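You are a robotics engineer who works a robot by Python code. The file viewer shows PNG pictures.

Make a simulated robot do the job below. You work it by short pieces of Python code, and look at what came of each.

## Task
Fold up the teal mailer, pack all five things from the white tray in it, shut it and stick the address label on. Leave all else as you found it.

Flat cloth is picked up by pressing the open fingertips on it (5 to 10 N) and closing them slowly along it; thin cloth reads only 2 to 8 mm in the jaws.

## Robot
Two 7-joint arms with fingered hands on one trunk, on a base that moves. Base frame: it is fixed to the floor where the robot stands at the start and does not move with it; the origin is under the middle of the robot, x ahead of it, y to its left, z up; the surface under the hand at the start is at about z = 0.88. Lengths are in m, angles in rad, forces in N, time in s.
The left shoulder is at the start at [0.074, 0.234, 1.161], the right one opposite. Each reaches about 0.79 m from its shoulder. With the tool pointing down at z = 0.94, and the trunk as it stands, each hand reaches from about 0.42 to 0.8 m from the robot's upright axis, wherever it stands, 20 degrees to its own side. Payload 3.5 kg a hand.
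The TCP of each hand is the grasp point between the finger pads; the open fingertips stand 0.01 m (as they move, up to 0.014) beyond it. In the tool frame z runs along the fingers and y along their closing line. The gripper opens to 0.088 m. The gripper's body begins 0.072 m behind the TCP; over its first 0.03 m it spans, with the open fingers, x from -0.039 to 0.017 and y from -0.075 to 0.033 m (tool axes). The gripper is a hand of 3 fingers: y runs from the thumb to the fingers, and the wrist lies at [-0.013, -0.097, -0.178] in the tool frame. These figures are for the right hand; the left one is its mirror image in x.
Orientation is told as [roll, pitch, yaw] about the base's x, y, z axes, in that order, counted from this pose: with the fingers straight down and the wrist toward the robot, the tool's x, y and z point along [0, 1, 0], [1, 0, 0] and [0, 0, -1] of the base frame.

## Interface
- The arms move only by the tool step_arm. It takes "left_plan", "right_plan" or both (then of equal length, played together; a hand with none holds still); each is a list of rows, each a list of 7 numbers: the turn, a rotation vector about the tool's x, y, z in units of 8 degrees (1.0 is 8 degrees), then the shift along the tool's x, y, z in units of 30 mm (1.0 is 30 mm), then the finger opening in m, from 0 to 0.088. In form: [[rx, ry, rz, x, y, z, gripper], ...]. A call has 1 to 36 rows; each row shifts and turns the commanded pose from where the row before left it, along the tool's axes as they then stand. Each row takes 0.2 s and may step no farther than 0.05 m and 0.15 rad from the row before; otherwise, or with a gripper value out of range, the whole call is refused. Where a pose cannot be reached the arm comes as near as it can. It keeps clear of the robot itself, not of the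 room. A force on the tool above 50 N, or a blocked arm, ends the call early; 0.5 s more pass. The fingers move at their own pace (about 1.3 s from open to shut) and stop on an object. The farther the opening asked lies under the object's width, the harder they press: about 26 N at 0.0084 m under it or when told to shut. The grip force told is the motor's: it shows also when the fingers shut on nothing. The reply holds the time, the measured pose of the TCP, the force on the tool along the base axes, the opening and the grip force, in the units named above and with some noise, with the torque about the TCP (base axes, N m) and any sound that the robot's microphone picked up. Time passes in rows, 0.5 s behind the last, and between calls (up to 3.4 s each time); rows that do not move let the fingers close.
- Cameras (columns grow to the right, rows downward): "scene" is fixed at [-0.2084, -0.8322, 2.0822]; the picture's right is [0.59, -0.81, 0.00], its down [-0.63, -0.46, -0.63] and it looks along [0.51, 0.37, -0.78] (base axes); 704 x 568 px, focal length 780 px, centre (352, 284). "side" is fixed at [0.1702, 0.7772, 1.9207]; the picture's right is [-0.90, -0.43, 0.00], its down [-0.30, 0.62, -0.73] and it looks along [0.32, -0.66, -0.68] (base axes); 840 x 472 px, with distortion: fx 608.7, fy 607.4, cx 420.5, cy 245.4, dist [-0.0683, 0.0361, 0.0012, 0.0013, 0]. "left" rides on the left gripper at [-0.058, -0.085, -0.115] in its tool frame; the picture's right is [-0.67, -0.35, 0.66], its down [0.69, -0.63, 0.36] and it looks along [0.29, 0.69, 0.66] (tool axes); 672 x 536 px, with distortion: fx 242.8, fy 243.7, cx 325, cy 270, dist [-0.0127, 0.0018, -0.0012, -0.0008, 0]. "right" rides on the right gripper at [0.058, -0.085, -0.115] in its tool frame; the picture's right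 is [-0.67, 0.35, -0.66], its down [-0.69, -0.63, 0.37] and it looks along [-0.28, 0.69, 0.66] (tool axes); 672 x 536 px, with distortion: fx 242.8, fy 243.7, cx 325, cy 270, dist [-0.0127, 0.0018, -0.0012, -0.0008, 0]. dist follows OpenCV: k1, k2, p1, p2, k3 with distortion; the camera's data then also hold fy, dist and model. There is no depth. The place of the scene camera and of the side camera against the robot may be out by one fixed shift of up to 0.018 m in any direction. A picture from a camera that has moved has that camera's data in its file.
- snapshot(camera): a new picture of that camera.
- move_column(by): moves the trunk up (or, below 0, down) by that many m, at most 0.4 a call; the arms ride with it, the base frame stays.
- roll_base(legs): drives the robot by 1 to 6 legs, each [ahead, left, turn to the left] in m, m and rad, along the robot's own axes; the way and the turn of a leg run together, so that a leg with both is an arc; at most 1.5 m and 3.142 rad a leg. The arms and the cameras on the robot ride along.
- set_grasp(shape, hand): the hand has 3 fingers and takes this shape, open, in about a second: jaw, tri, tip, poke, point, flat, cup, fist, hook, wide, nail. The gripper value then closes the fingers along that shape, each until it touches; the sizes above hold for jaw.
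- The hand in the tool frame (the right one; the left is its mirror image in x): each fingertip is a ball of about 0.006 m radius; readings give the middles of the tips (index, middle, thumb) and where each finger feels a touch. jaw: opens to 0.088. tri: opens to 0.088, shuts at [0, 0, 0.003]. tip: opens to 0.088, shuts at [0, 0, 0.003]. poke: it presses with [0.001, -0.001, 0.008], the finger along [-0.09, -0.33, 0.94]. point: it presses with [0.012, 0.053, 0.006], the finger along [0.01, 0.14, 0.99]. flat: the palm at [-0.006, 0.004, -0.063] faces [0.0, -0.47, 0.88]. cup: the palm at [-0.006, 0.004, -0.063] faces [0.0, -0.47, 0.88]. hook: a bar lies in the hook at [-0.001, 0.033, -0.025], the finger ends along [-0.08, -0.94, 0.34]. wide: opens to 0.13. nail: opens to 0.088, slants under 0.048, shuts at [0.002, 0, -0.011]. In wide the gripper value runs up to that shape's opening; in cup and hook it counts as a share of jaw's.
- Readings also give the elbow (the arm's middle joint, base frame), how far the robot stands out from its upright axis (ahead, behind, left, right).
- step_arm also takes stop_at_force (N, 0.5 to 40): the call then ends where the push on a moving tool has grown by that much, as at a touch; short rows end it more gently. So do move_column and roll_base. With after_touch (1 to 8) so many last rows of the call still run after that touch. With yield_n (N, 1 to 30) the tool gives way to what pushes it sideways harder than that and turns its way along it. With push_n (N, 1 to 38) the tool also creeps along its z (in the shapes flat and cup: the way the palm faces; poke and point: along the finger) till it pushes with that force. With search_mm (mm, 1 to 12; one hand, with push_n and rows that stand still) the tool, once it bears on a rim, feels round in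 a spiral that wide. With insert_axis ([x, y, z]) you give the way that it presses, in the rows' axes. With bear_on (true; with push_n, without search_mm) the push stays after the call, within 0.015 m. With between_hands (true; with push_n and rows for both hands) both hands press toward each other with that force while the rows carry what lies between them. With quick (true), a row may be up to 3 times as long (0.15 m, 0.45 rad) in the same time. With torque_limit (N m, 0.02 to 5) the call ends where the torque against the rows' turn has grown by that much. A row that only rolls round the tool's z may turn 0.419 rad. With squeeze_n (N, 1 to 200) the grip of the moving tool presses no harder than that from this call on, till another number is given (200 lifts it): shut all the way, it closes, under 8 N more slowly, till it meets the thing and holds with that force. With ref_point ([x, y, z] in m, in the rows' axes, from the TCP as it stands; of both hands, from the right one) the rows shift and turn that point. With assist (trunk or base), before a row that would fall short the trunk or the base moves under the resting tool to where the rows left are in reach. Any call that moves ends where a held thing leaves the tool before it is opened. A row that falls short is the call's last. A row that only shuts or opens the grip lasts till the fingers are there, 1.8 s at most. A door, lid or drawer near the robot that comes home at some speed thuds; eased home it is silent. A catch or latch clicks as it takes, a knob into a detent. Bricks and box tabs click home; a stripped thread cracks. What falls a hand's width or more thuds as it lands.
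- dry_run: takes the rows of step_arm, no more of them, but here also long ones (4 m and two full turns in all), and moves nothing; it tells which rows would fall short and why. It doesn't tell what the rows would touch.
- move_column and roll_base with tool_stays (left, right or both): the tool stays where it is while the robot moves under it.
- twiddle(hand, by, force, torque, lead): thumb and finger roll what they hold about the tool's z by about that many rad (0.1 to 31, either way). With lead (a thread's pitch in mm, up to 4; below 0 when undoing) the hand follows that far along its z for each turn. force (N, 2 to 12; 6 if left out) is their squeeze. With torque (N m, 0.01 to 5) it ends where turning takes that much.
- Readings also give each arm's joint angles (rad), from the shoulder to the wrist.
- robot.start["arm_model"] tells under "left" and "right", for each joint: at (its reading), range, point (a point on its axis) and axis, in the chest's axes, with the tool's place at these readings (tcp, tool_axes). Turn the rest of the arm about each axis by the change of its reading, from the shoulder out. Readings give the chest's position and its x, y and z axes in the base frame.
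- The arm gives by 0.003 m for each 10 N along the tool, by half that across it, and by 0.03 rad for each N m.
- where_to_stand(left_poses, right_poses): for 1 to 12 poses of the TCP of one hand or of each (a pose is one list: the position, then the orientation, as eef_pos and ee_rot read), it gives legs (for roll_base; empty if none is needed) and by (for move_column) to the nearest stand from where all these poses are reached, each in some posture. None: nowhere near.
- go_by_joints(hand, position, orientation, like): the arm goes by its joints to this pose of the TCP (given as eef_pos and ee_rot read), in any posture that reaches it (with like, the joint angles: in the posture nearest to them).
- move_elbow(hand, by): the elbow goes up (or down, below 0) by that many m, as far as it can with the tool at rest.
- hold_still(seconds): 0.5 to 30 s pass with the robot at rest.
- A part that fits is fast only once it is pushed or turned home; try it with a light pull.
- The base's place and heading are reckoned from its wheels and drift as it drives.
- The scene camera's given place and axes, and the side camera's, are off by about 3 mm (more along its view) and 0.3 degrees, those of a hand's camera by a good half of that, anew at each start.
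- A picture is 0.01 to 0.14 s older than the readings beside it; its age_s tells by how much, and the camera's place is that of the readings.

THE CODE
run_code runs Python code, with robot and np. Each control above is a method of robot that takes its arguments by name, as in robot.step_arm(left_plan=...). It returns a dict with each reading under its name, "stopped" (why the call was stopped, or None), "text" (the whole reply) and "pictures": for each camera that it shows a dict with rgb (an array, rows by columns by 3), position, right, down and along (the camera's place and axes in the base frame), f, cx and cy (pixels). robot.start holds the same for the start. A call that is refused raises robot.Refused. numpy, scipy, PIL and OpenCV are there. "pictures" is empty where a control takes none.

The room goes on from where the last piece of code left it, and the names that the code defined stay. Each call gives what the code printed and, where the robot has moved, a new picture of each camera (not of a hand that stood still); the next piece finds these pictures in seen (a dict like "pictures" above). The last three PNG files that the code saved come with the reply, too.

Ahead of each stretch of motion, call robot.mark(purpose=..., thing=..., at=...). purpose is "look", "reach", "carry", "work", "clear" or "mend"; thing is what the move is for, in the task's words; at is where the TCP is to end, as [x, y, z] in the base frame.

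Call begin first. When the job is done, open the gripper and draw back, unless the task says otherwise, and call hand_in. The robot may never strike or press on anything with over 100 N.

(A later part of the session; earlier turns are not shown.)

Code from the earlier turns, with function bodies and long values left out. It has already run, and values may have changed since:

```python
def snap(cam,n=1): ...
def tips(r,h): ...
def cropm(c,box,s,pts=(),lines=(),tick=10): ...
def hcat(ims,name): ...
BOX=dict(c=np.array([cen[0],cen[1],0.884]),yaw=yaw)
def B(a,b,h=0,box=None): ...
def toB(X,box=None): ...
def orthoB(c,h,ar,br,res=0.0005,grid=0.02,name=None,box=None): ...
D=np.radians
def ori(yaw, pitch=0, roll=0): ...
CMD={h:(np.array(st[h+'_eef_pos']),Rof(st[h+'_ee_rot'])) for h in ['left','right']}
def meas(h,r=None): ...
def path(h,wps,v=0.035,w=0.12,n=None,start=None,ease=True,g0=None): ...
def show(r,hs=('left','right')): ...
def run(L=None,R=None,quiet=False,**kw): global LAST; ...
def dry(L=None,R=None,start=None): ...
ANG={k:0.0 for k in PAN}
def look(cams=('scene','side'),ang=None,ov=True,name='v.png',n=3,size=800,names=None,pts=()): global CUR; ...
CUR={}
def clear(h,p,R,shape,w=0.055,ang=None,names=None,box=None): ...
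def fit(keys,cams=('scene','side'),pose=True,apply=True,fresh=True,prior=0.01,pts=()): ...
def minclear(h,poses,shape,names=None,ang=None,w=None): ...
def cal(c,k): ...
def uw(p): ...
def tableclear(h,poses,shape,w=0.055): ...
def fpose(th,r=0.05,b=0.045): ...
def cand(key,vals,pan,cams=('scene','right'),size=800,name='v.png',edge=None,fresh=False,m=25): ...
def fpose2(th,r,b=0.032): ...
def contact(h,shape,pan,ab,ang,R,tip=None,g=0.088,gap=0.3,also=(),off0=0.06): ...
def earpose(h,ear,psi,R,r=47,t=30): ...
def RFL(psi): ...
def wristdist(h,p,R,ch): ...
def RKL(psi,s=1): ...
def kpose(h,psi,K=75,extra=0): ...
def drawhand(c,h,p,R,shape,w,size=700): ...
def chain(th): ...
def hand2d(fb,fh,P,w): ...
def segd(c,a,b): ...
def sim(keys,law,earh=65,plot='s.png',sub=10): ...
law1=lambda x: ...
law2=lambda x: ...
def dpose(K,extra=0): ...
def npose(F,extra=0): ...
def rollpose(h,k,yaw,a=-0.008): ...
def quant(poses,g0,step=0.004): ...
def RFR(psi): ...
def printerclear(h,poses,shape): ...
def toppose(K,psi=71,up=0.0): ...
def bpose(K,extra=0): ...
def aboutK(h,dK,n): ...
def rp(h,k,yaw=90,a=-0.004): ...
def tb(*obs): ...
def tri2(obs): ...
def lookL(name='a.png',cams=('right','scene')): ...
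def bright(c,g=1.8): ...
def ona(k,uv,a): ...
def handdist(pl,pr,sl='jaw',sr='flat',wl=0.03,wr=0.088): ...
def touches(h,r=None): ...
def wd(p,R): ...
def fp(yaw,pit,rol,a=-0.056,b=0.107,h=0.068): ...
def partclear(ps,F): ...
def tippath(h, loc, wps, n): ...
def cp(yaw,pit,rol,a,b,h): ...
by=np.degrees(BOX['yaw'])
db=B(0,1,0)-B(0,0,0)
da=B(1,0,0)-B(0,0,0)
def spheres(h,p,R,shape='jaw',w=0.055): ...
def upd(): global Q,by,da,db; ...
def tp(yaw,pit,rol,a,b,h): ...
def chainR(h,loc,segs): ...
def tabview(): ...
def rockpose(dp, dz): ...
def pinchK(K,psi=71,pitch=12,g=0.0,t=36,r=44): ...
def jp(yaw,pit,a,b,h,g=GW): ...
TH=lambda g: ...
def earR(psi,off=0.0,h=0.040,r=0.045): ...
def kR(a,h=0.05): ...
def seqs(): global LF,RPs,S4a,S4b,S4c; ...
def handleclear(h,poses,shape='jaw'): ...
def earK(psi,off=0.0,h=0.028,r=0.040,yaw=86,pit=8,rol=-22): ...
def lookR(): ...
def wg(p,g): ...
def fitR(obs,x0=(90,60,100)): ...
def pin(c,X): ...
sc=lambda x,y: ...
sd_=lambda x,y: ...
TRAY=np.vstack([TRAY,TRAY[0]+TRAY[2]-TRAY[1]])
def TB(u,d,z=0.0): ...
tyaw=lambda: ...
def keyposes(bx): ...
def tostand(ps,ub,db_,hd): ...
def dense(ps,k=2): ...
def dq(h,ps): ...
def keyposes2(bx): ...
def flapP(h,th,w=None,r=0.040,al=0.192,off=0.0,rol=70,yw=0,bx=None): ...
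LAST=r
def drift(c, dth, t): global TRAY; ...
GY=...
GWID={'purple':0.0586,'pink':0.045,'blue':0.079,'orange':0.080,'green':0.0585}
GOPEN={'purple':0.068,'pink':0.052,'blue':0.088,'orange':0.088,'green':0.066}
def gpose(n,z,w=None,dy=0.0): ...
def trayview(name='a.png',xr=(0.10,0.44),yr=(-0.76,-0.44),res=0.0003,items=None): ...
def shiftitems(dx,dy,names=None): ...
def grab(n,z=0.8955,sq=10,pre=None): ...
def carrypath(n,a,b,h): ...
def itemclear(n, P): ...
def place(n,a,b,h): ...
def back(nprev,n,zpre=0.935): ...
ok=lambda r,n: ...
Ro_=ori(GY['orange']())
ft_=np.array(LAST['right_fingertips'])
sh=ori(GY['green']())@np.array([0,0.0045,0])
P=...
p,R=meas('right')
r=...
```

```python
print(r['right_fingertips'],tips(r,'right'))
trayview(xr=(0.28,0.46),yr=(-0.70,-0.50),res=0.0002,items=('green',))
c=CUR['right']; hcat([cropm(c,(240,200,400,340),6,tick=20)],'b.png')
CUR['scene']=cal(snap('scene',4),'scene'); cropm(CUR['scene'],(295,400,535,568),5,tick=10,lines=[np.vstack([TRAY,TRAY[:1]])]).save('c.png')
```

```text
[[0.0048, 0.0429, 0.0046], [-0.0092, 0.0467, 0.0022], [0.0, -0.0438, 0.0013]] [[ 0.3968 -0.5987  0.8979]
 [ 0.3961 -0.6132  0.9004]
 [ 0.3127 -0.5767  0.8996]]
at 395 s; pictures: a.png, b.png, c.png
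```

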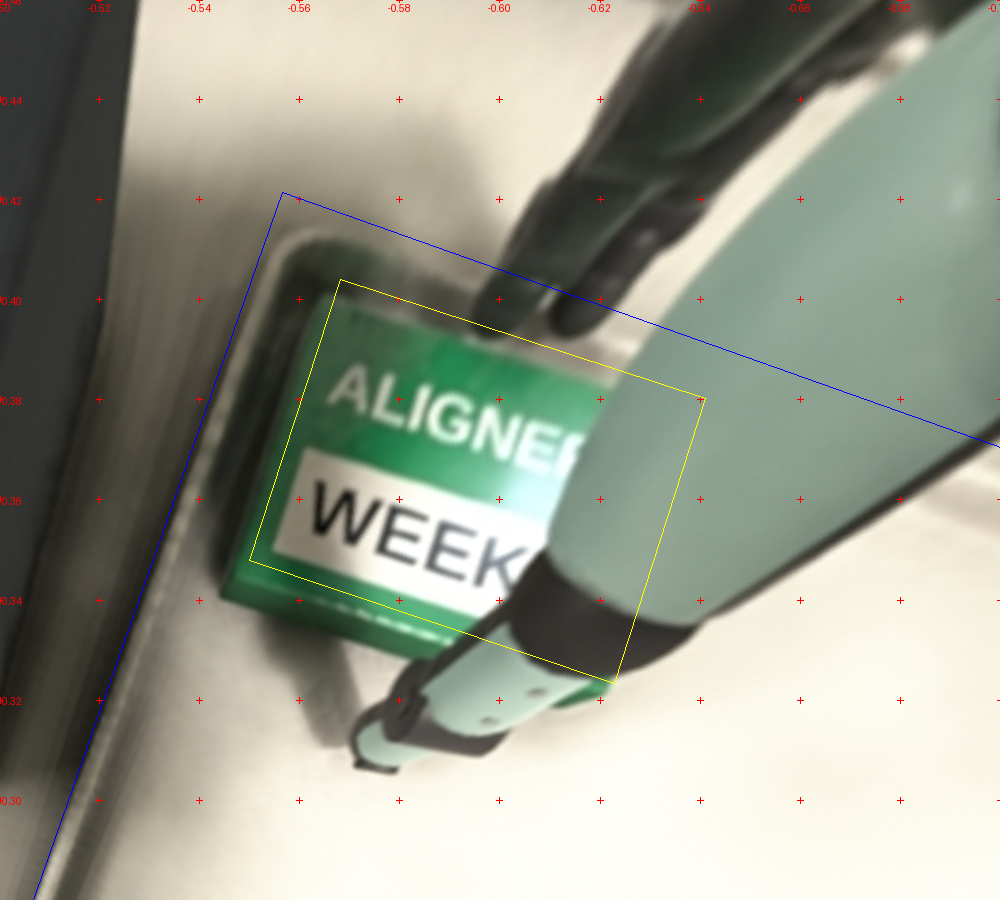

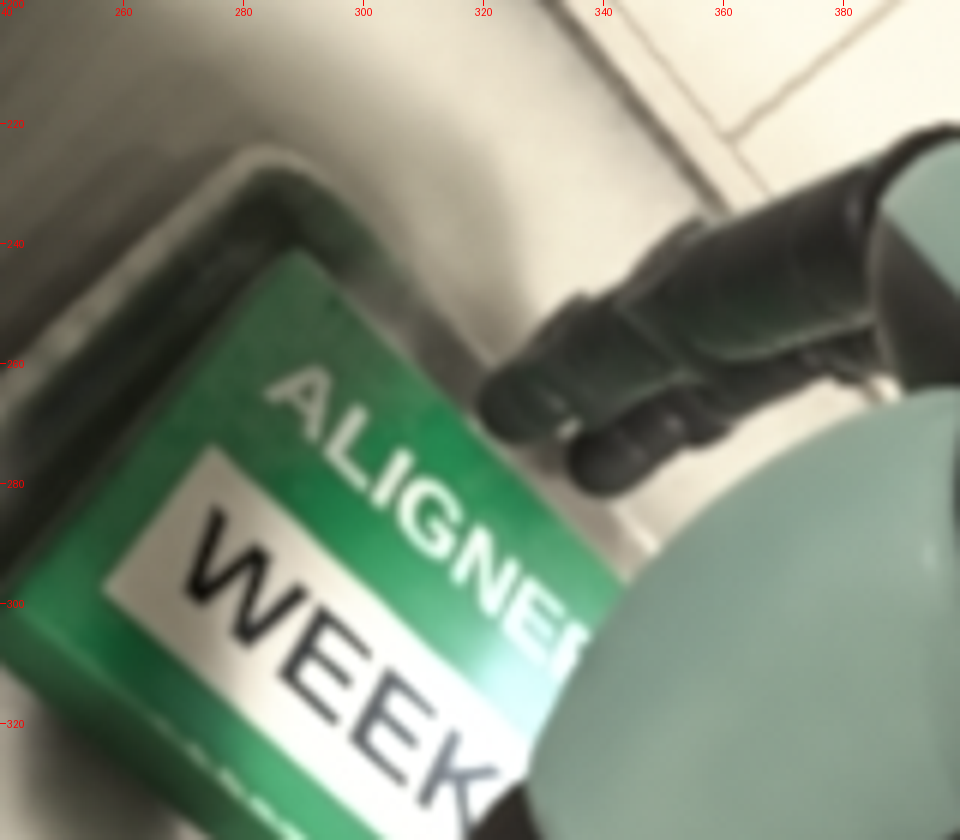

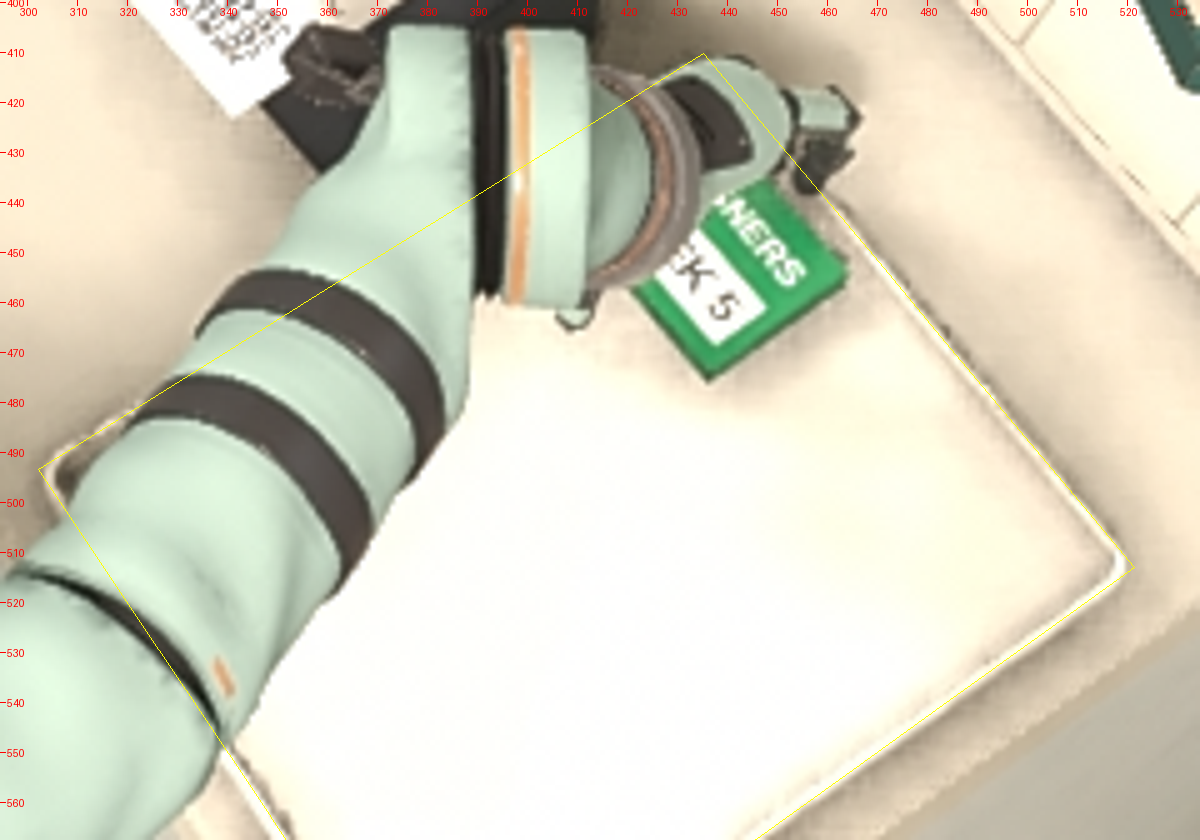

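```python
P=[gpose('green',z,dy=dy) for z,dy in ((0.9015,-0.0135),(0.9025,-0.0175),(0.900,-0.0205),(0.8975,-0.0215),(0.896,-0.022))]
r=run(R=P,quiet=True); p,R=meas('right'); print('down',p,'err',p-CMD['right'][0],'F',r['right_ft_force'],r['stopped'],r.get('right_touch'))
if not r['stopped'] and abs(r['right_ft_force'][2])<5:
    r=run(R=[wg(P[-1],GWID['green']-0.012)]*2,squeeze_n=10); print(r.get('right_touch'))
    if ok(r,'green'):
        zg=meas('right')[0][2]-0.884
        r=place('green',-0.001,-0.035,zg+0.0118)
```

```text
down [ 0.3442 -0.5882  0.8961] err [ 0.001  -0.0004  0.0001] F [-0.6, -0.5, 0.6] None None
t 398.0 stopped: None
left pos [ 0.5337 -0.0682  1.0075] box [0.003  0.1692 0.1235] err [ 0.0005  0.0009 -0.0008] rot err 0.003 F [0.0, -0.8, 0.6] w 0.0443 gf 0.0
right pos [ 0.3443 -0.5883  0.896 ] box [ 0.0705 -0.3801  0.012 ] err [ 0.0011 -0.0005  0.    ] rot err 0.002 F [-0.6, 0.3, 0.3] w 0.0547 gf 9.9
  | left_mean force: [-0.08, -0.09, -0.12]
  | right_mean force: [-0.03, 0.0, -0.19]
  | right_touch: [[0.0045, 0.0315, 0.0043], [-0.0088, 0.03, 0.0025], [0.0001, -0.0286, 0.0017]]
  | right joints allow a turn about the tool's z of: [2.269, -1.396]
  | stops so far: 2, the hardest at 52 N
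[[0.0045, 0.0315, 0.0043], [-0.0088, 0.03, 0.0025], [0.0001, -0.0286, 0.0017]]
19 ((0.0201, 'sR', 12), 0.0163) (17.9, 'K', 'sphere', 16, 'row', 17) (0.036, 'sphere', 28, 'row', 4) 125.6 every row is in reach
right fingertips at the last pose, as now bent (base frame): [[0.47, -0.26, 0.903], [0.463, -0.272, 0.904], [0.407, -0.233, 0.905]]
t 402.9 stopped: None
left pos [ 0.5333 -0.0691  1.0078] box [0.0031 0.1683 0.1238] err [ 0.0001  0.     -0.0005] rot err 0.004 F [0.0, 0.1, -0.5] w 0.0443 gf 0.1
right pos [ 0.4359 -0.2471  0.9065] box [-0.0029 -0.0346  0.0225] err [-0.0014  0.0012 -0.0013] rot err 0.001 F [-0.7, -1.1, -0.1] w 0.0547 gf 9.8
  | right_touch: [[0.0051, 0.0314, 0.0036], [-0.0094, 0.0305, 0.0029], [-0.0003, -0.0291, 0.0024]]
  | right joints allow a turn about the tool's z of: [1.396, -2.443]
  | stops so far: 2, the hardest at 52 N
[[0.0051, 0.0314, 0.0036], [-0.0094, 0.0305, 0.0029], [-0.0003, -0.0291, 0.0024]]
at 403 s; pictures: scene, right, side
```

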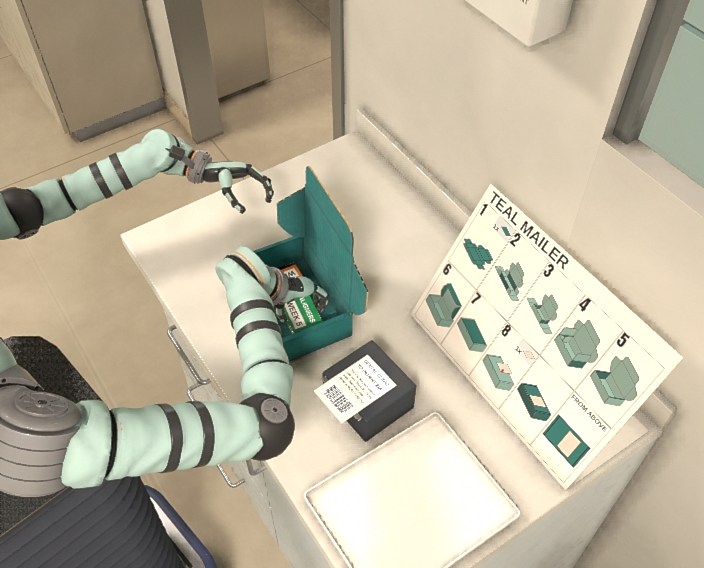

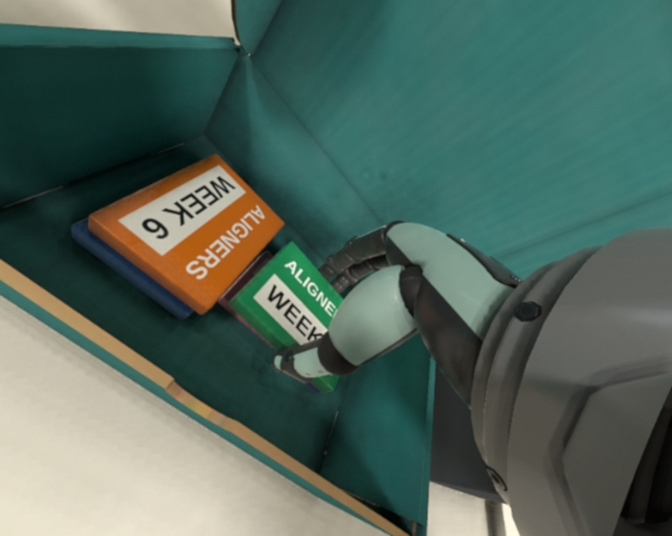

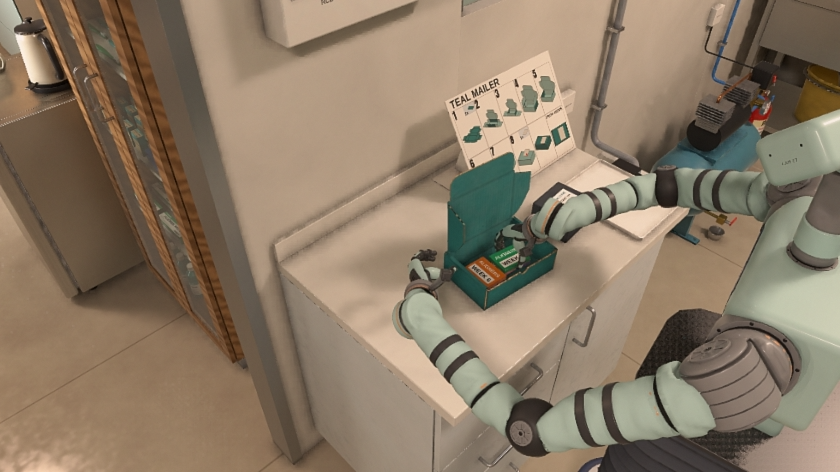

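```python
fit(['K','lid','dR'],cams=('scene','side','left','right')); upd(); print(ANG)
p,R=CMD['right']; pb=toB(p); g=0.067
f0=flapP('right',0,off=0.012,w=0.036,yw=0)
R0_=[(p-np.array([0,0,0.001]),R,g)]
RA=path('right',[(B(pb[0],pb[1],0.06),R,g),(B(-0.008,-0.075,0.108),ori(by,0,14),0.06),(B(-0.004,-0.150,0.126),ori(by,0,46),0.036),(B(0.05,-0.180,0.126),ori(by,0,68),0.036),(f0[0]-0.024*db-0.008*da,f0[1],0.036),f0],v=0.028,w=0.125,start=R0_[0][:2],g0=g)
RA=[wg(x,g if toB(x[0])[2]<0.1 else 0.036) for x in RA]
RwL=ori(by-90,4)
LA=path('left',[(B(-0.025,0.135,0.108),ori(by-50,2,-32),0.036),(B(-0.038,0.106,0.086),RwL,0.030),(B(-0.038,0.1045,0.042),RwL,0.030)],v=0.022,w=0.11)
LA=[wg(x,0.030) for x in LA]
print(len(RA),len(LA))
for i,x in enumerate(RA): print('R',i,(toB(x[0])*1000).round(0),round(x[2],3),{k:v for k,v in clear('right',x[0],x[1],'jaw',x[2]).items() if v[0]<15},printerclear('right',[x],'jaw')[0],handdist(LA[min(i,len(LA)-1)],x,'jaw','jaw',0.03,x[2])[0])
for i,x in enumerate(LA): print('L',i,(toB(x[0])*1000).round(0),round(x[2],3),{k:v for k,v in clear('left',x[0],x[1],'jaw',x[2]).items() if v[0]<15})
d=dry(L=LA,R=R0_+RA+[flapP('right',t) for t in (20,50,80,110,140,176)])
```

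```text
box [ 0.4514 -0.2165  0.884 ] -27.22 {'K': (np.float64(87.7), np.float64(0.7)), 'lid': (np.float64(0.4), np.float64(0.9)), 'dR': (np.float64(-0.4), np.float64(1.5))}
{'base': 0.0, 'F': 86.5, 'K': np.float64(87.68360675401253), 'lid': np.float64(0.3612424710886549), 'tuck': 0, 'eFL': 90, 'eKL': 90, 'oL': 90, 'sL': 90, 'iL': 90, 'dL': 90, 'eFR': 90, 'eKR': 90, 'oR': 90, 'sR': 90, 'iR': 90, 'dR': np.float64(-0.37801502425962796)}
17 23
R 0 [  2. -35.  33.] 0.067 {} 0.117 130.6
R 1 [  2. -35.  53.] 0.067 {} 0.118 134.4
R 2 [  0. -41.  77.] 0.067 {} 0.114 156.5
R 3 [ -5. -61.  99.] 0.067 {} 0.1 196.6
R 4 [ -8. -80. 110.] 0.036 {} 0.088 209.3
R 5 [-10. -96. 116.] 0.036 {} 0.076 220.4
R 6 [ -11. -113.  121.] 0.036 {} 0.065 232.0
R 7 [ -10. -129.  124.] 0.036 {} 0.055 243.6
R 8 [  -7. -144.  126.] 0.036 {} 0.046 254.7
R 9 [   1. -157.  126.] 0.036 {} 0.039 265.4
R 10 [  17. -170.  126.] 0.036 {} 0.035 274.3
R 11 [  37. -178.  126.] 0.036 {} 0.035 279.8
R 12 [  56. -180.  126.] 0.036 {'dR': (14.7, 12)} 0.034 278.2
R 13 [  82. -173.  122.] 0.036 {} 0.038 271.1
R 14 [ 108. -164.  119.] 0.036 {'dR': (6.1, 28)} 0.035 261.6
R 15 [ 118. -149.  119.] 0.036 {'dR': (8.6, 27)} 0.035 245.7
R 16 [ 119. -138.  119.] 0.036 {'dR': (8.3, 26)} 0.035 232.3
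L 0 [  4. 168. 124.] 0.03 {}
L 1 [  2. 165. 123.] 0.03 {}
L 2 [ -2. 162. 122.] 0.03 {}
L 3 [ -5. 160. 121.] 0.03 {}
L 4 [ -8. 157. 120.] 0.03 {}
L 5 [-11. 153. 118.] 0.03 {}
L 6 [-13. 150. 117.] 0.03 {}
L 7 [-16. 147. 115.] 0.03 {}
L 8 [-18. 144. 113.] 0.03 {}
L 9 [-21. 141. 112.] 0.03 {}
L 10 [-23. 138. 110.] 0.03 {}
L 11 [-25. 135. 108.] 0.03 {}
L 12 [-28. 131. 106.] 0.03 {'dL': (12.5, 16)}
L 13 [-30. 127. 104.] 0.03 {'dL': (7.7, 16)}
L 14 [-32. 122. 103.] 0.03 {'dL': (7.9, 16)}
L 15 [-34. 118. 101.] 0.03 {'dL': (13.1, 16)}
L 16 [-35. 114.  98.] 0.03 {}
L 17 [-37. 111.  95.] 0.03 {}
L 18 [-38. 108.  91.] 0.03 {}
L 19 [-38. 106.  86.] 0.03 {}
L 20 [-38. 105.  71.] 0.03 {'eFL': (13.4, 28), 'oL': (9.6, 28), 'sL': (9.6, 28), 'iL': (10.4, 12)}
L 21 [-38. 105.  51.] 0.03 {'eFL': (11.9, 28), 'oL': (8.4, 28), 'sL': (10.9, 11), 'iL': (9.5, 12)}
L 22 [-38. 105.  42.] 0.03 {'eFL': (11.8, 28), 'oL': (8.3, 28), 'sL': (12.1, 10), 'iL': (9.7, 12)}
every row is in reach
left fingertips at the last pose, as now bent (base frame): [[0.447, -0.129, 0.926], [0.46, -0.135, 0.926], [0.478, -0.08, 0.923]]
right fingertips at the last pose, as now bent (base frame): [[0.522, -0.313, 1.006], [0.52, -0.318, 0.994], [0.461, -0.286, 1.003]]
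at 403 s; pictures: scene, side
```

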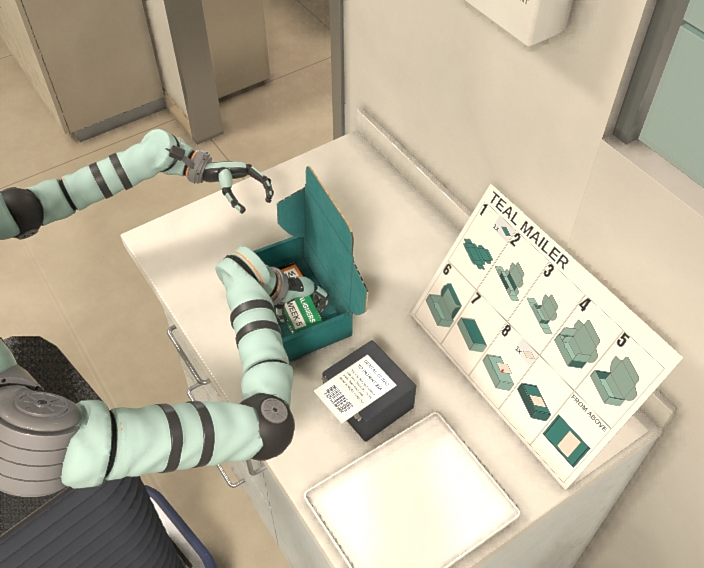

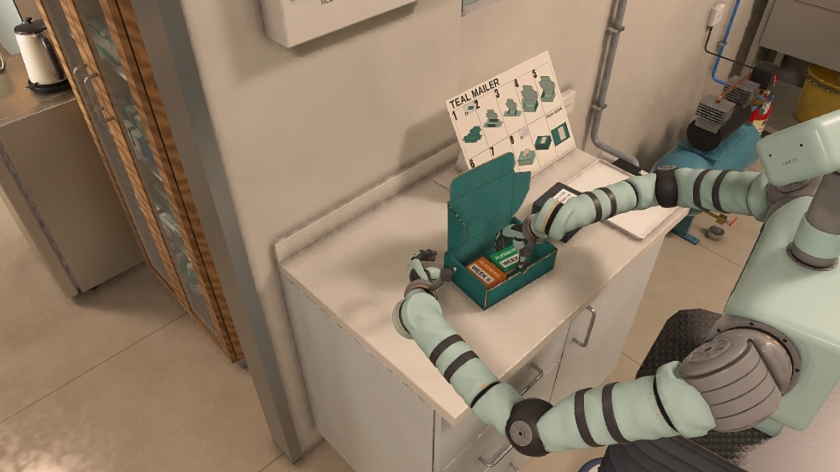

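```python
RA=path('right',[(B(pb[0],pb[1],0.06),R,g),(B(-0.008,-0.075,0.108),ori(by,0,14),0.06),(B(-0.004,-0.152,0.126),ori(by,0,46),0.036),(B(0.055,-0.186,0.126),ori(by,0,68),0.036),(f0[0]-0.030*db-0.006*da,f0[1],0.036),f0],n=22,start=R0_[0][:2],g0=g)
RA=[wg(x,g if toB(x[0])[2]<0.1 else 0.036) for x in RA]
print(minclear('right',RA,'jaw',names=['dR','lid','sR']))
robot.mark(purpose='reach',thing='teal mailer (right dust flap; left wall held)',at=[float(x) for x in RA[-1][0]])
r=run(L=LA,R=R0_+RA,quiet=True); show(r); print(touches('left'))
if not r['stopped'] and np.linalg.norm(r['left_ft_force'])<4:
    pl,Rl=CMD['left']
    r=run(L=[(pl,Rl,0.0)]+[(pl-np.array([0,0,z]),Rl,0.0) for z in (0.001,0.004,0.0065)],squeeze_n=200); print(touches('left'))
fit(['K','lid','dR'],cams=('scene','side','left','right')); upd()
look(('side','right'),names=['lid','dR','dL','tuck','K','oR'])
```

```text
(8.3, 'dR', 'sphere', 26, 'row', 21)
t 408.5 stopped: None
left pos [ 0.4634 -0.1066  0.9283] box [-0.0396  0.1032  0.0443] err [-0.002  -0.0004  0.0023] rot err 0.006 F [-0.4, -0.9, -0.7] w 0.0291 gf 0.0
right pos [ 0.4942 -0.3929  1.0006] box [ 0.1188 -0.1373  0.1166] err [ 0.      0.0012 -0.0028] rot err 0.006 F [-0.3, 0.4, 0.7] w 0.0362 gf 0.1
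  | left joints allow a turn about the tool's z of: [0.175, -2.967]
  | right joints allow a turn about the tool's z of: [1.92, -1.047]
  | stops so far: 2, the hardest at 52 N
[]
t 410.5 stopped: None
left pos [ 0.4641 -0.1052  0.927 ] box [-0.0396  0.1048  0.043 ] err [-0.0013  0.001   0.0075] rot err 0.007 F [-0.2, 0.5, 13.6] w 0.0009 gf 26.2
right pos [ 0.4939 -0.3923  1.0013] box [ 0.1183 -0.1369  0.1173] err [-0.0003  0.0018 -0.0021] rot err 0.006 F [0.3, -0.2, -0.3] w 0.0362 gf 0.1
  | left_touch: [[-0.0058, 0.0012, 0.0038], [0.0076, 0.0028, 0.0014], [-0.0017, -0.0067, 0.002]]
  | left joints allow a turn about the tool's z of: [0.175, -2.967]
  | stops so far: 2, the hardest at 52 N
[array([-45.4, 103.3,  39.3]), array([-32. , 101.9,  41.8]), array([-41.3, 111.3,  40.5])]
box [ 0.453  -0.2155  0.884 ] -27.38 {'K': (np.float64(87.7), np.float64(0.3)), 'lid': (np.float64(0.6), np.float64(0.4)), 'dR': (np.float64(2.5), np.float64(0.8))}
at 411 s; pictures: scene, right, left, side, v.png
```

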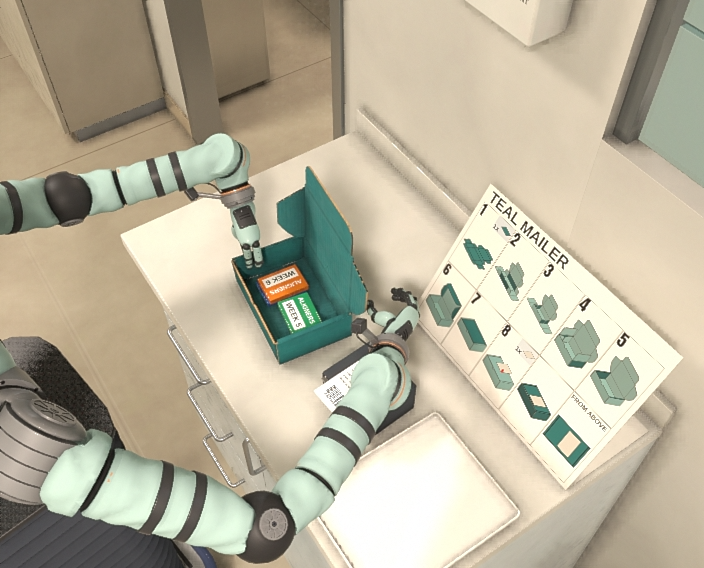

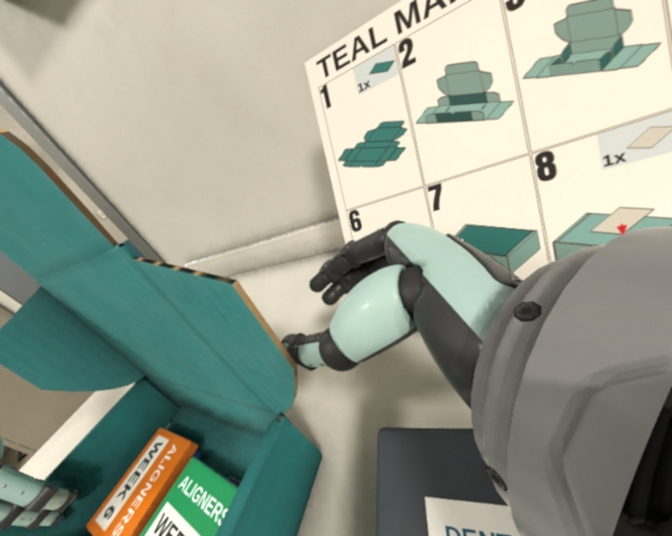

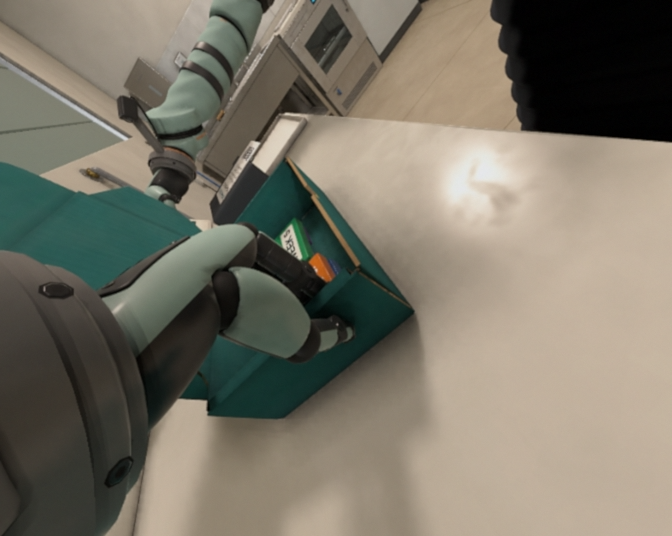

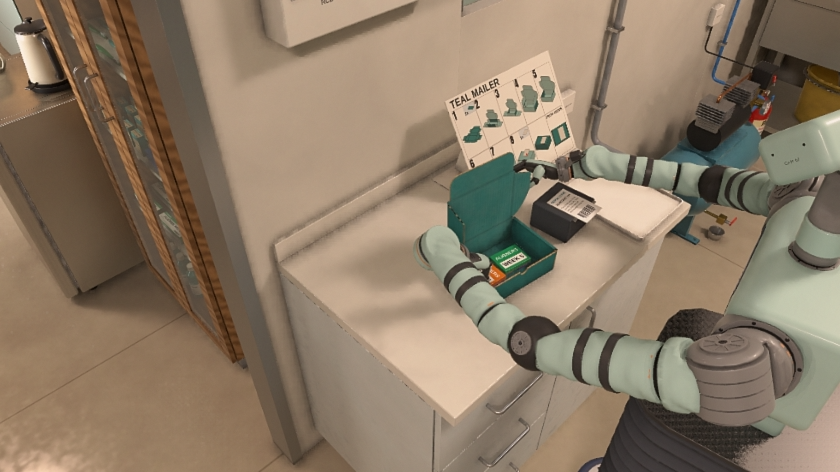

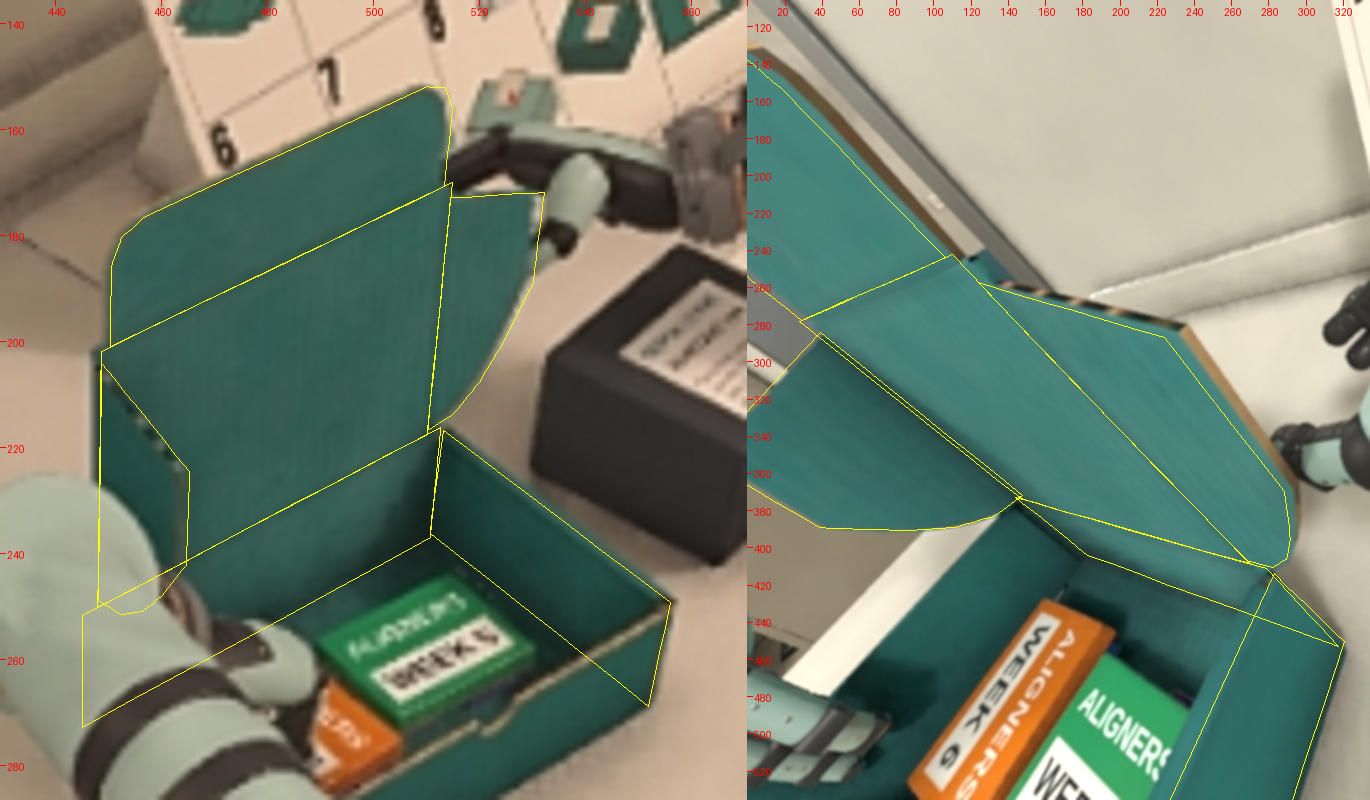

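```python
ANG['dR']=0
RB=[flapP('right',t,w=w,r=0.039) for t,w in ((0,0.036),(10,0.036),(22,0.036),(35,0.036),(48,0.036),(61,0.043),(74,0.050),(86,0.050),(98,0.050),(109,0.050))]
robot.mark(purpose='work',thing='teal mailer (fold the right dust flap)',at=[float(x) for x in flapP('right',176)[0]])
r=run(R=RB)
print(touches('right'))
ANG['dR']=105
fit(['K','lid','dR'],cams=('scene','side','left','right')); upd()
look(('side','right'),names=['lid','dR','dL','tuck','K','oR'])
```

```text
t 413.0 stopped: None
left pos [ 0.4637 -0.1067  0.9267] box [-0.0405  0.1015  0.0427] err [-0.0017 -0.0005  0.0072] rot err 0.004 F [-2.6, -0.8, 10.7] w 0.0014 gf 26.0
right pos [ 0.4691 -0.3293  1.0059] box [ 0.0666 -0.0937  0.1219] err [-0.0005 -0.0004  0.0006] rot err 0.003 F [1.1, -0.8, 0.8] w 0.0495 gf 0.1
  | left_touch: [[-0.0045, 0.0007, 0.0038], [0.0097, 0.0049, 0.0029], [0.0016, -0.0073, 0.002]]
  | right_touch: [-, -, [-0.0002, -0.0453, -0.0144]]
  | right joints allow a turn about the tool's z of: [2.269, 0.0]
  | stops so far: 2, the hardest at 52 N
[None, None, array([  21.4, -107.3,  126.7])]
box [ 0.4339 -0.2186  0.884 ] -38.68 {'K': (np.float64(93.6), np.float64(0.2)), 'lid': (np.float64(5.3), np.float64(0.2)), 'dR': (np.float64(88.7), np.float64(1.2))}
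at 413 s; pictures: scene, right, side, v.png
```

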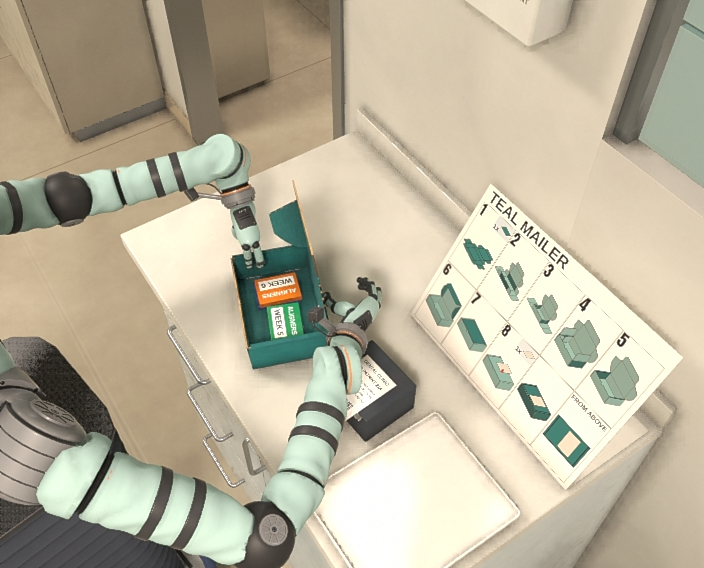

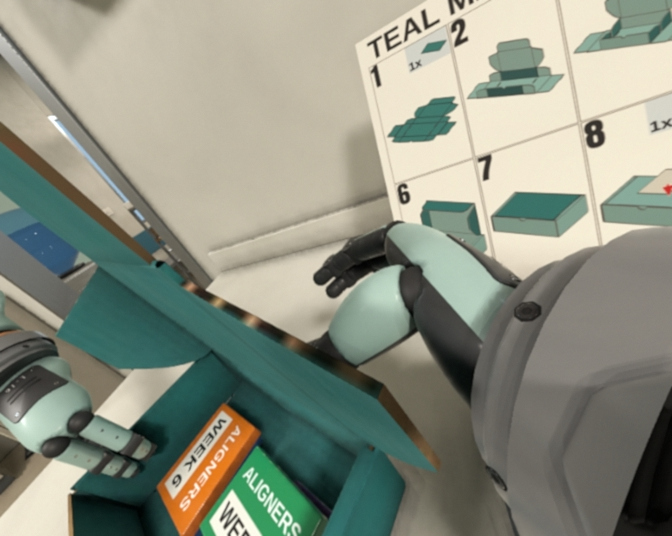

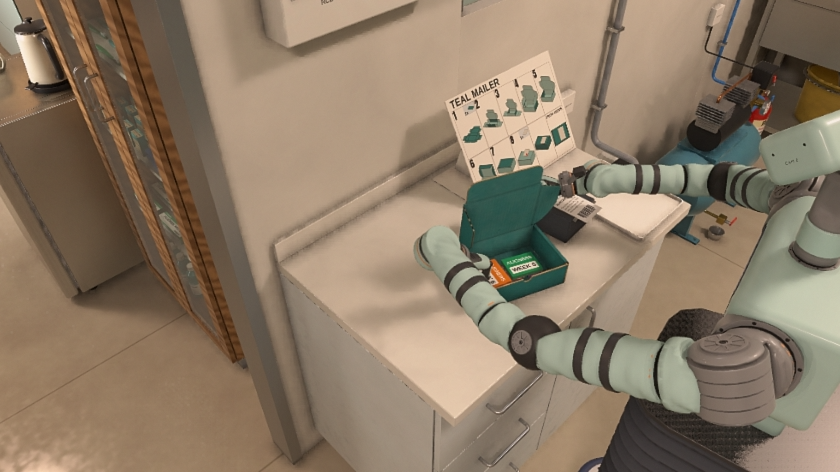

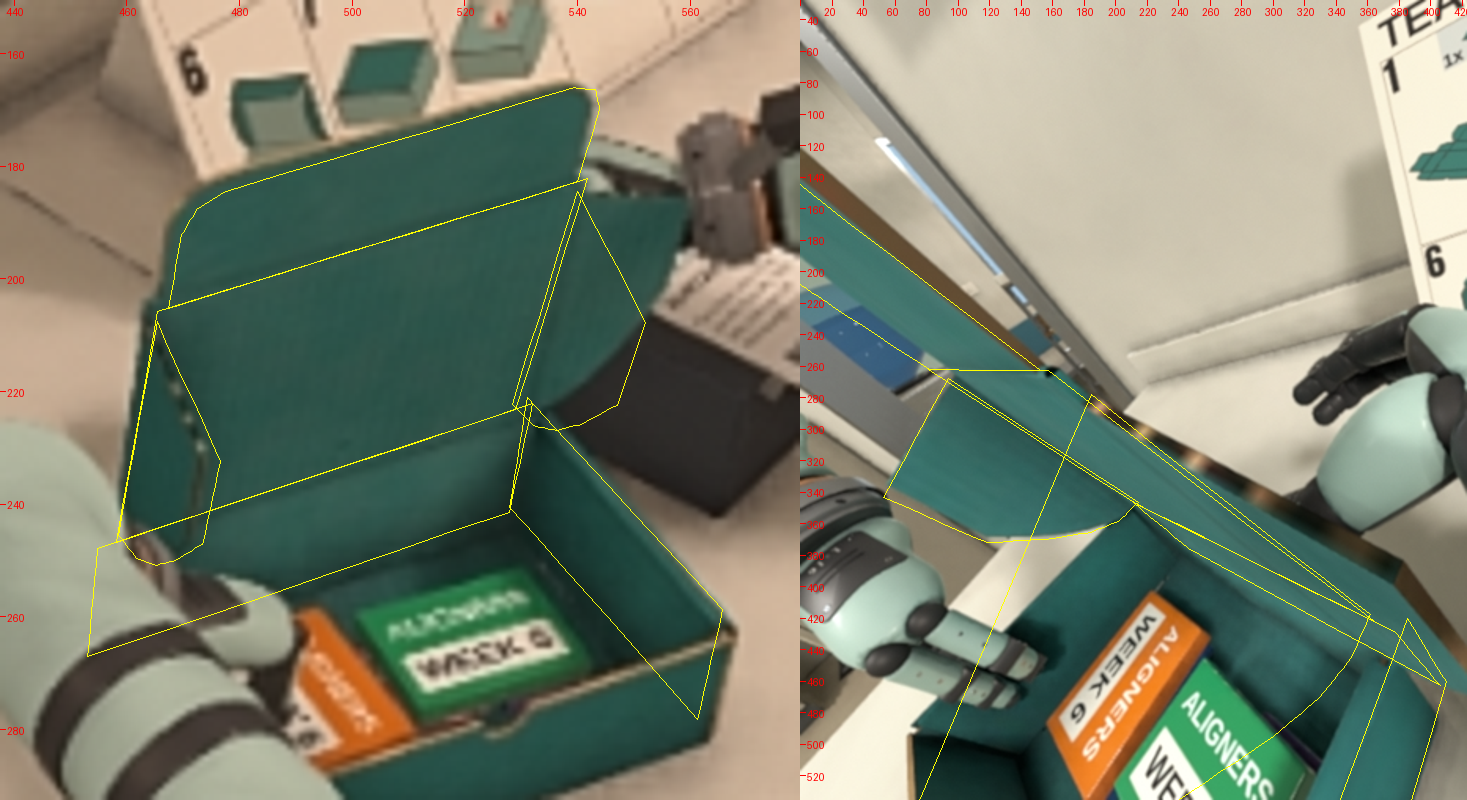

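```python
ANG.update(dR=15,K=92,lid=4); BOX.update(c=np.array([0.431,-0.218,0.884]),yaw=D(-41))
fit(['K','lid','dR'],cams=('scene','side','left','right')); fit(['K','lid','dR','dL','F'],cams=('scene','side','left','right')); upd()
look(('side','right'),names=['lid','dR','dL','tuck','K','oR','F'])
print(uw(BOX['c']),toB(meas('left')[0]),toB(tips(LAST,'right')))
orthoB(CUR['scene'],0.025,(-0.09,0.09),(-0.13,0.13),res=0.0003,name='a.png')
```

```text
box [ 0.4286 -0.212   0.884 ] -40.41 {'K': (np.float64(89.8), np.float64(0.1)), 'lid': (np.float64(7.3), np.float64(0.2)), 'dR': (np.float64(3.1), np.float64(0.6))}
box [ 0.4275 -0.2111  0.884 ] -40.46 {'K': (np.float64(90.0), np.float64(0.1)), 'lid': (np.float64(6.5), np.float64(0.2)), 'dR': (np.float64(2.3), np.float64(0.7)), 'dL': (np.float64(86.4), np.float64(2.8)), 'F': (np.float64(89.7), np.float64(0.8))}
[0.3584 0.1702] [-0.0402  0.1029  0.0427] [[ 0.1377 -0.0515  0.1263]
 [ 0.1381 -0.0565  0.112 ]
 [ 0.0756 -0.069   0.1222]]
at 413 s; pictures: v.png, a.png
```

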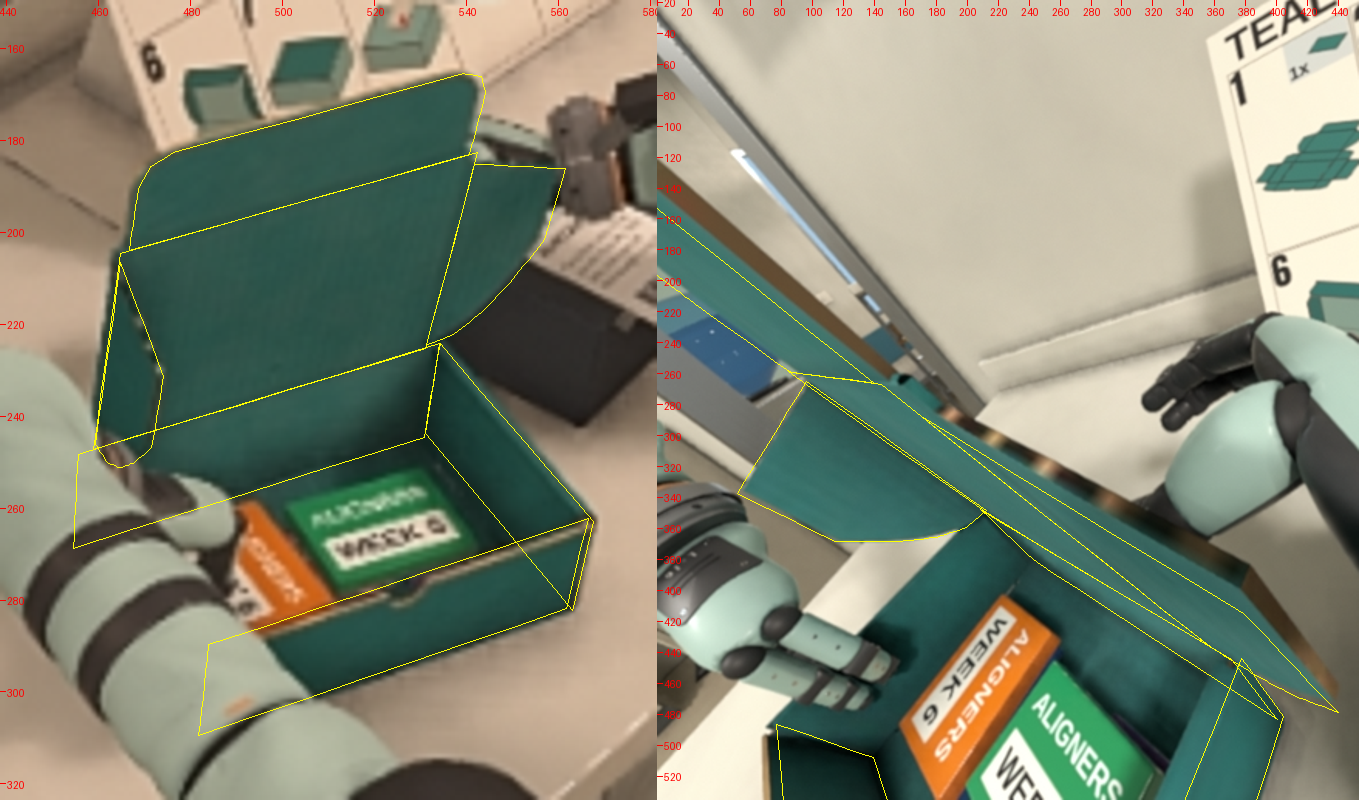

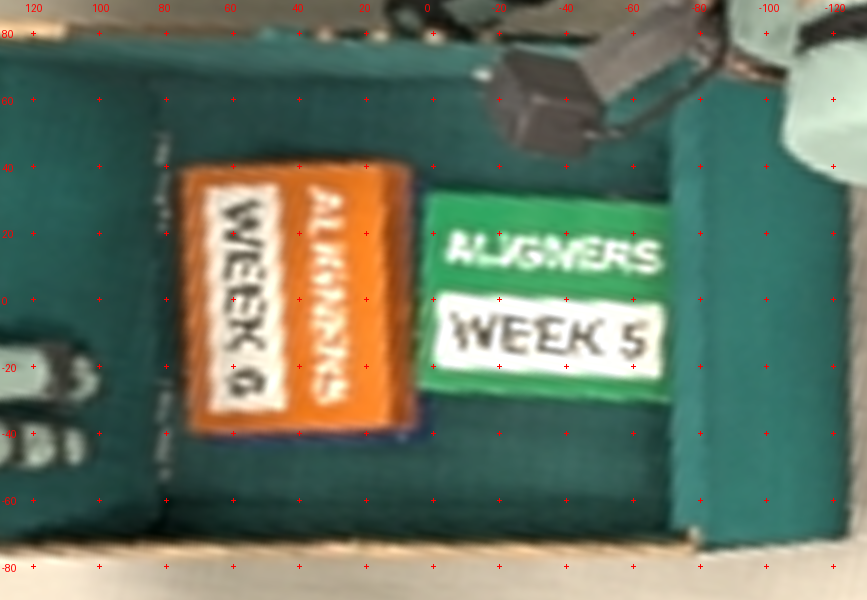

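```python
ANG.update(dL=89,F=87,dR=2)
pl,Rl=meas('left'); plb=toB(pl); Rp=ori(by-58,10)
LA=[(pl,CMD['left'][1],0.030)]*2+path('left',[(B(plb[0],plb[1],0.080),ori(by-80,4),0.03),(B(-0.036,0.068,0.078),ori(by-66,8),0.01),(B(-0.024,0.043,0.052),Rp,0.0),(B(-0.022,0.040,0.036),Rp,0.0)],v=0.018,w=0.09,start=(pl,CMD['left'][1]),g0=0.03)
LA=[wg(x,0.03 if (toB(x[0])[1]>0.09) else 0.0) for x in LA]
fk_=dict(al=0.187,rol=64,r=0.039)
f0=flapP('right',2,off=0.010,w=0.036,**fk_)
pr,Rr=CMD['right']
RA=path('right',[(pr+0.010*da-0.012*db,ori(by+9,0,68),0.036),f0],n=len(LA),g0=0.036); RA=[wg(x,0.036) for x in RA]
for i,x in enumerate(RA): print('R',i,(toB(x[0])*1000).round(0),{k:v for k,v in clear('right',x[0],x[1],'jaw',x[2]).items() if v[0]<15},printerclear('right',[x],'jaw')[0],handdist(LA[i],x,'jaw','jaw',0.03,x[2])[0])
for i,x in enumerate(LA): print('L',i,(toB(x[0])*1000).round(0),round(x[2],3),{k:v for k,v in clear('left',x[0],x[1],'jaw',0.03 if i<8 else 0.0).items() if v[0]<15})
RB=[flapP('right',t,**fk_) for t in (20,50,80,110,140,176)]
print([(handdist(LA[-1],x,'jaw','jaw',0.0,x[2])[0],printerclear('right',[x],'jaw')[0]) for x in RB])
d=dry(L=LA,R=RA+RB)
```

```text
R 0 [110. -64. 121.] {'lid': (12.6, 28), 'dR': (5.6, 0)} 0.037 165.7
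R 1 [113. -67. 121.] {'dR': (8.0, 0)} 0.038 169.7
R 2 [116. -72. 121.] {'dR': (11.0, 0)} 0.04 173.2
R 3 [120. -76. 121.] {'dR': (14.1, 0)} 0.041 176.5
R 4 [122. -82. 121.] {} 0.042 181.4
R 5 [122. -89. 121.] {} 0.043 182.0
R 6 [121. -97. 120.] {} 0.042 175.7
R 7 [ 119. -105.  120.] {} 0.036 169.1
R 8 [ 116. -115.  119.] {} 0.032 162.0
R 9 [ 112. -126.  118.] {'dR': (11.4, 24)} 0.027 158.6
R 10 [ 108. -134.  117.] {'dR': (9.3, 26)} 0.026 161.7
R 11 [ 106. -138.  117.] {'dR': (8.2, 27)} 0.026 164.5
L 0 [-40. 103.  43.] 0.03 {'eFL': (9.7, 28), 'oL': (6.2, 28), 'sL': (10.7, 27), 'iL': (8.6, 20)}
L 1 [-40. 103.  43.] 0.03 {'eFL': (9.7, 28), 'oL': (6.2, 28), 'sL': (10.7, 27), 'iL': (8.6, 20)}
L 2 [-40. 103.  51.] 0.03 {'eFL': (9.7, 28), 'oL': (6.2, 28), 'sL': (8.4, 27), 'iL': (8.8, 20)}
L 3 [-40. 103.  69.] 0.03 {'eFL': (10.3, 28), 'oL': (6.5, 28), 'sL': (6.5, 28), 'iL': (9.6, 20)}
L 4 [-40. 103.  80.] 0.03 {'oL': (12.0, 28), 'sL': (12.0, 28)}
L 5 [-40.  97.  80.] 0.03 {'eFL': (10.4, 28), 'oL': (7.1, 28), 'sL': (7.1, 28), 'iL': (12.4, 28)}
L 6 [-39.  82.  79.] 0.0 {'eFL': (5.8, 28), 'oL': (5.6, 28), 'sL': (3.7, 28), 'iL': (3.7, 28)}
L 7 [-36.  68.  78.] 0.0 {'eFL': (13.8, 28), 'sL': (9.1, 28), 'iL': (9.1, 28)}
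L 8 [-30.  55.  69.] 0.0 {}
L 9 [-25.  44.  54.] 0.0 {}
L 10 [-22.  41.  42.] 0.0 {}
L 11 [-22.  40.  36.] 0.0 {}
[(np.float64(162.5), 0.023), (np.float64(148.7), 0.026), (np.float64(129.6), 0.03), (np.float64(110.0), 0.039), (np.float64(95.2), 0.04), (np.float64(93.1), 0.043)]
every row is in reach
left fingertips at the last pose, as now bent (base frame): [[0.429, -0.17, 0.918], [0.445, -0.176, 0.919], [0.439, -0.157, 0.917]]
right fingertips at the last pose, as now bent (base frame): [[0.463, -0.315, 1.0], [0.459, -0.319, 0.987], [0.413, -0.276, 0.996]]
at 413 s; pictures: scene, side
```

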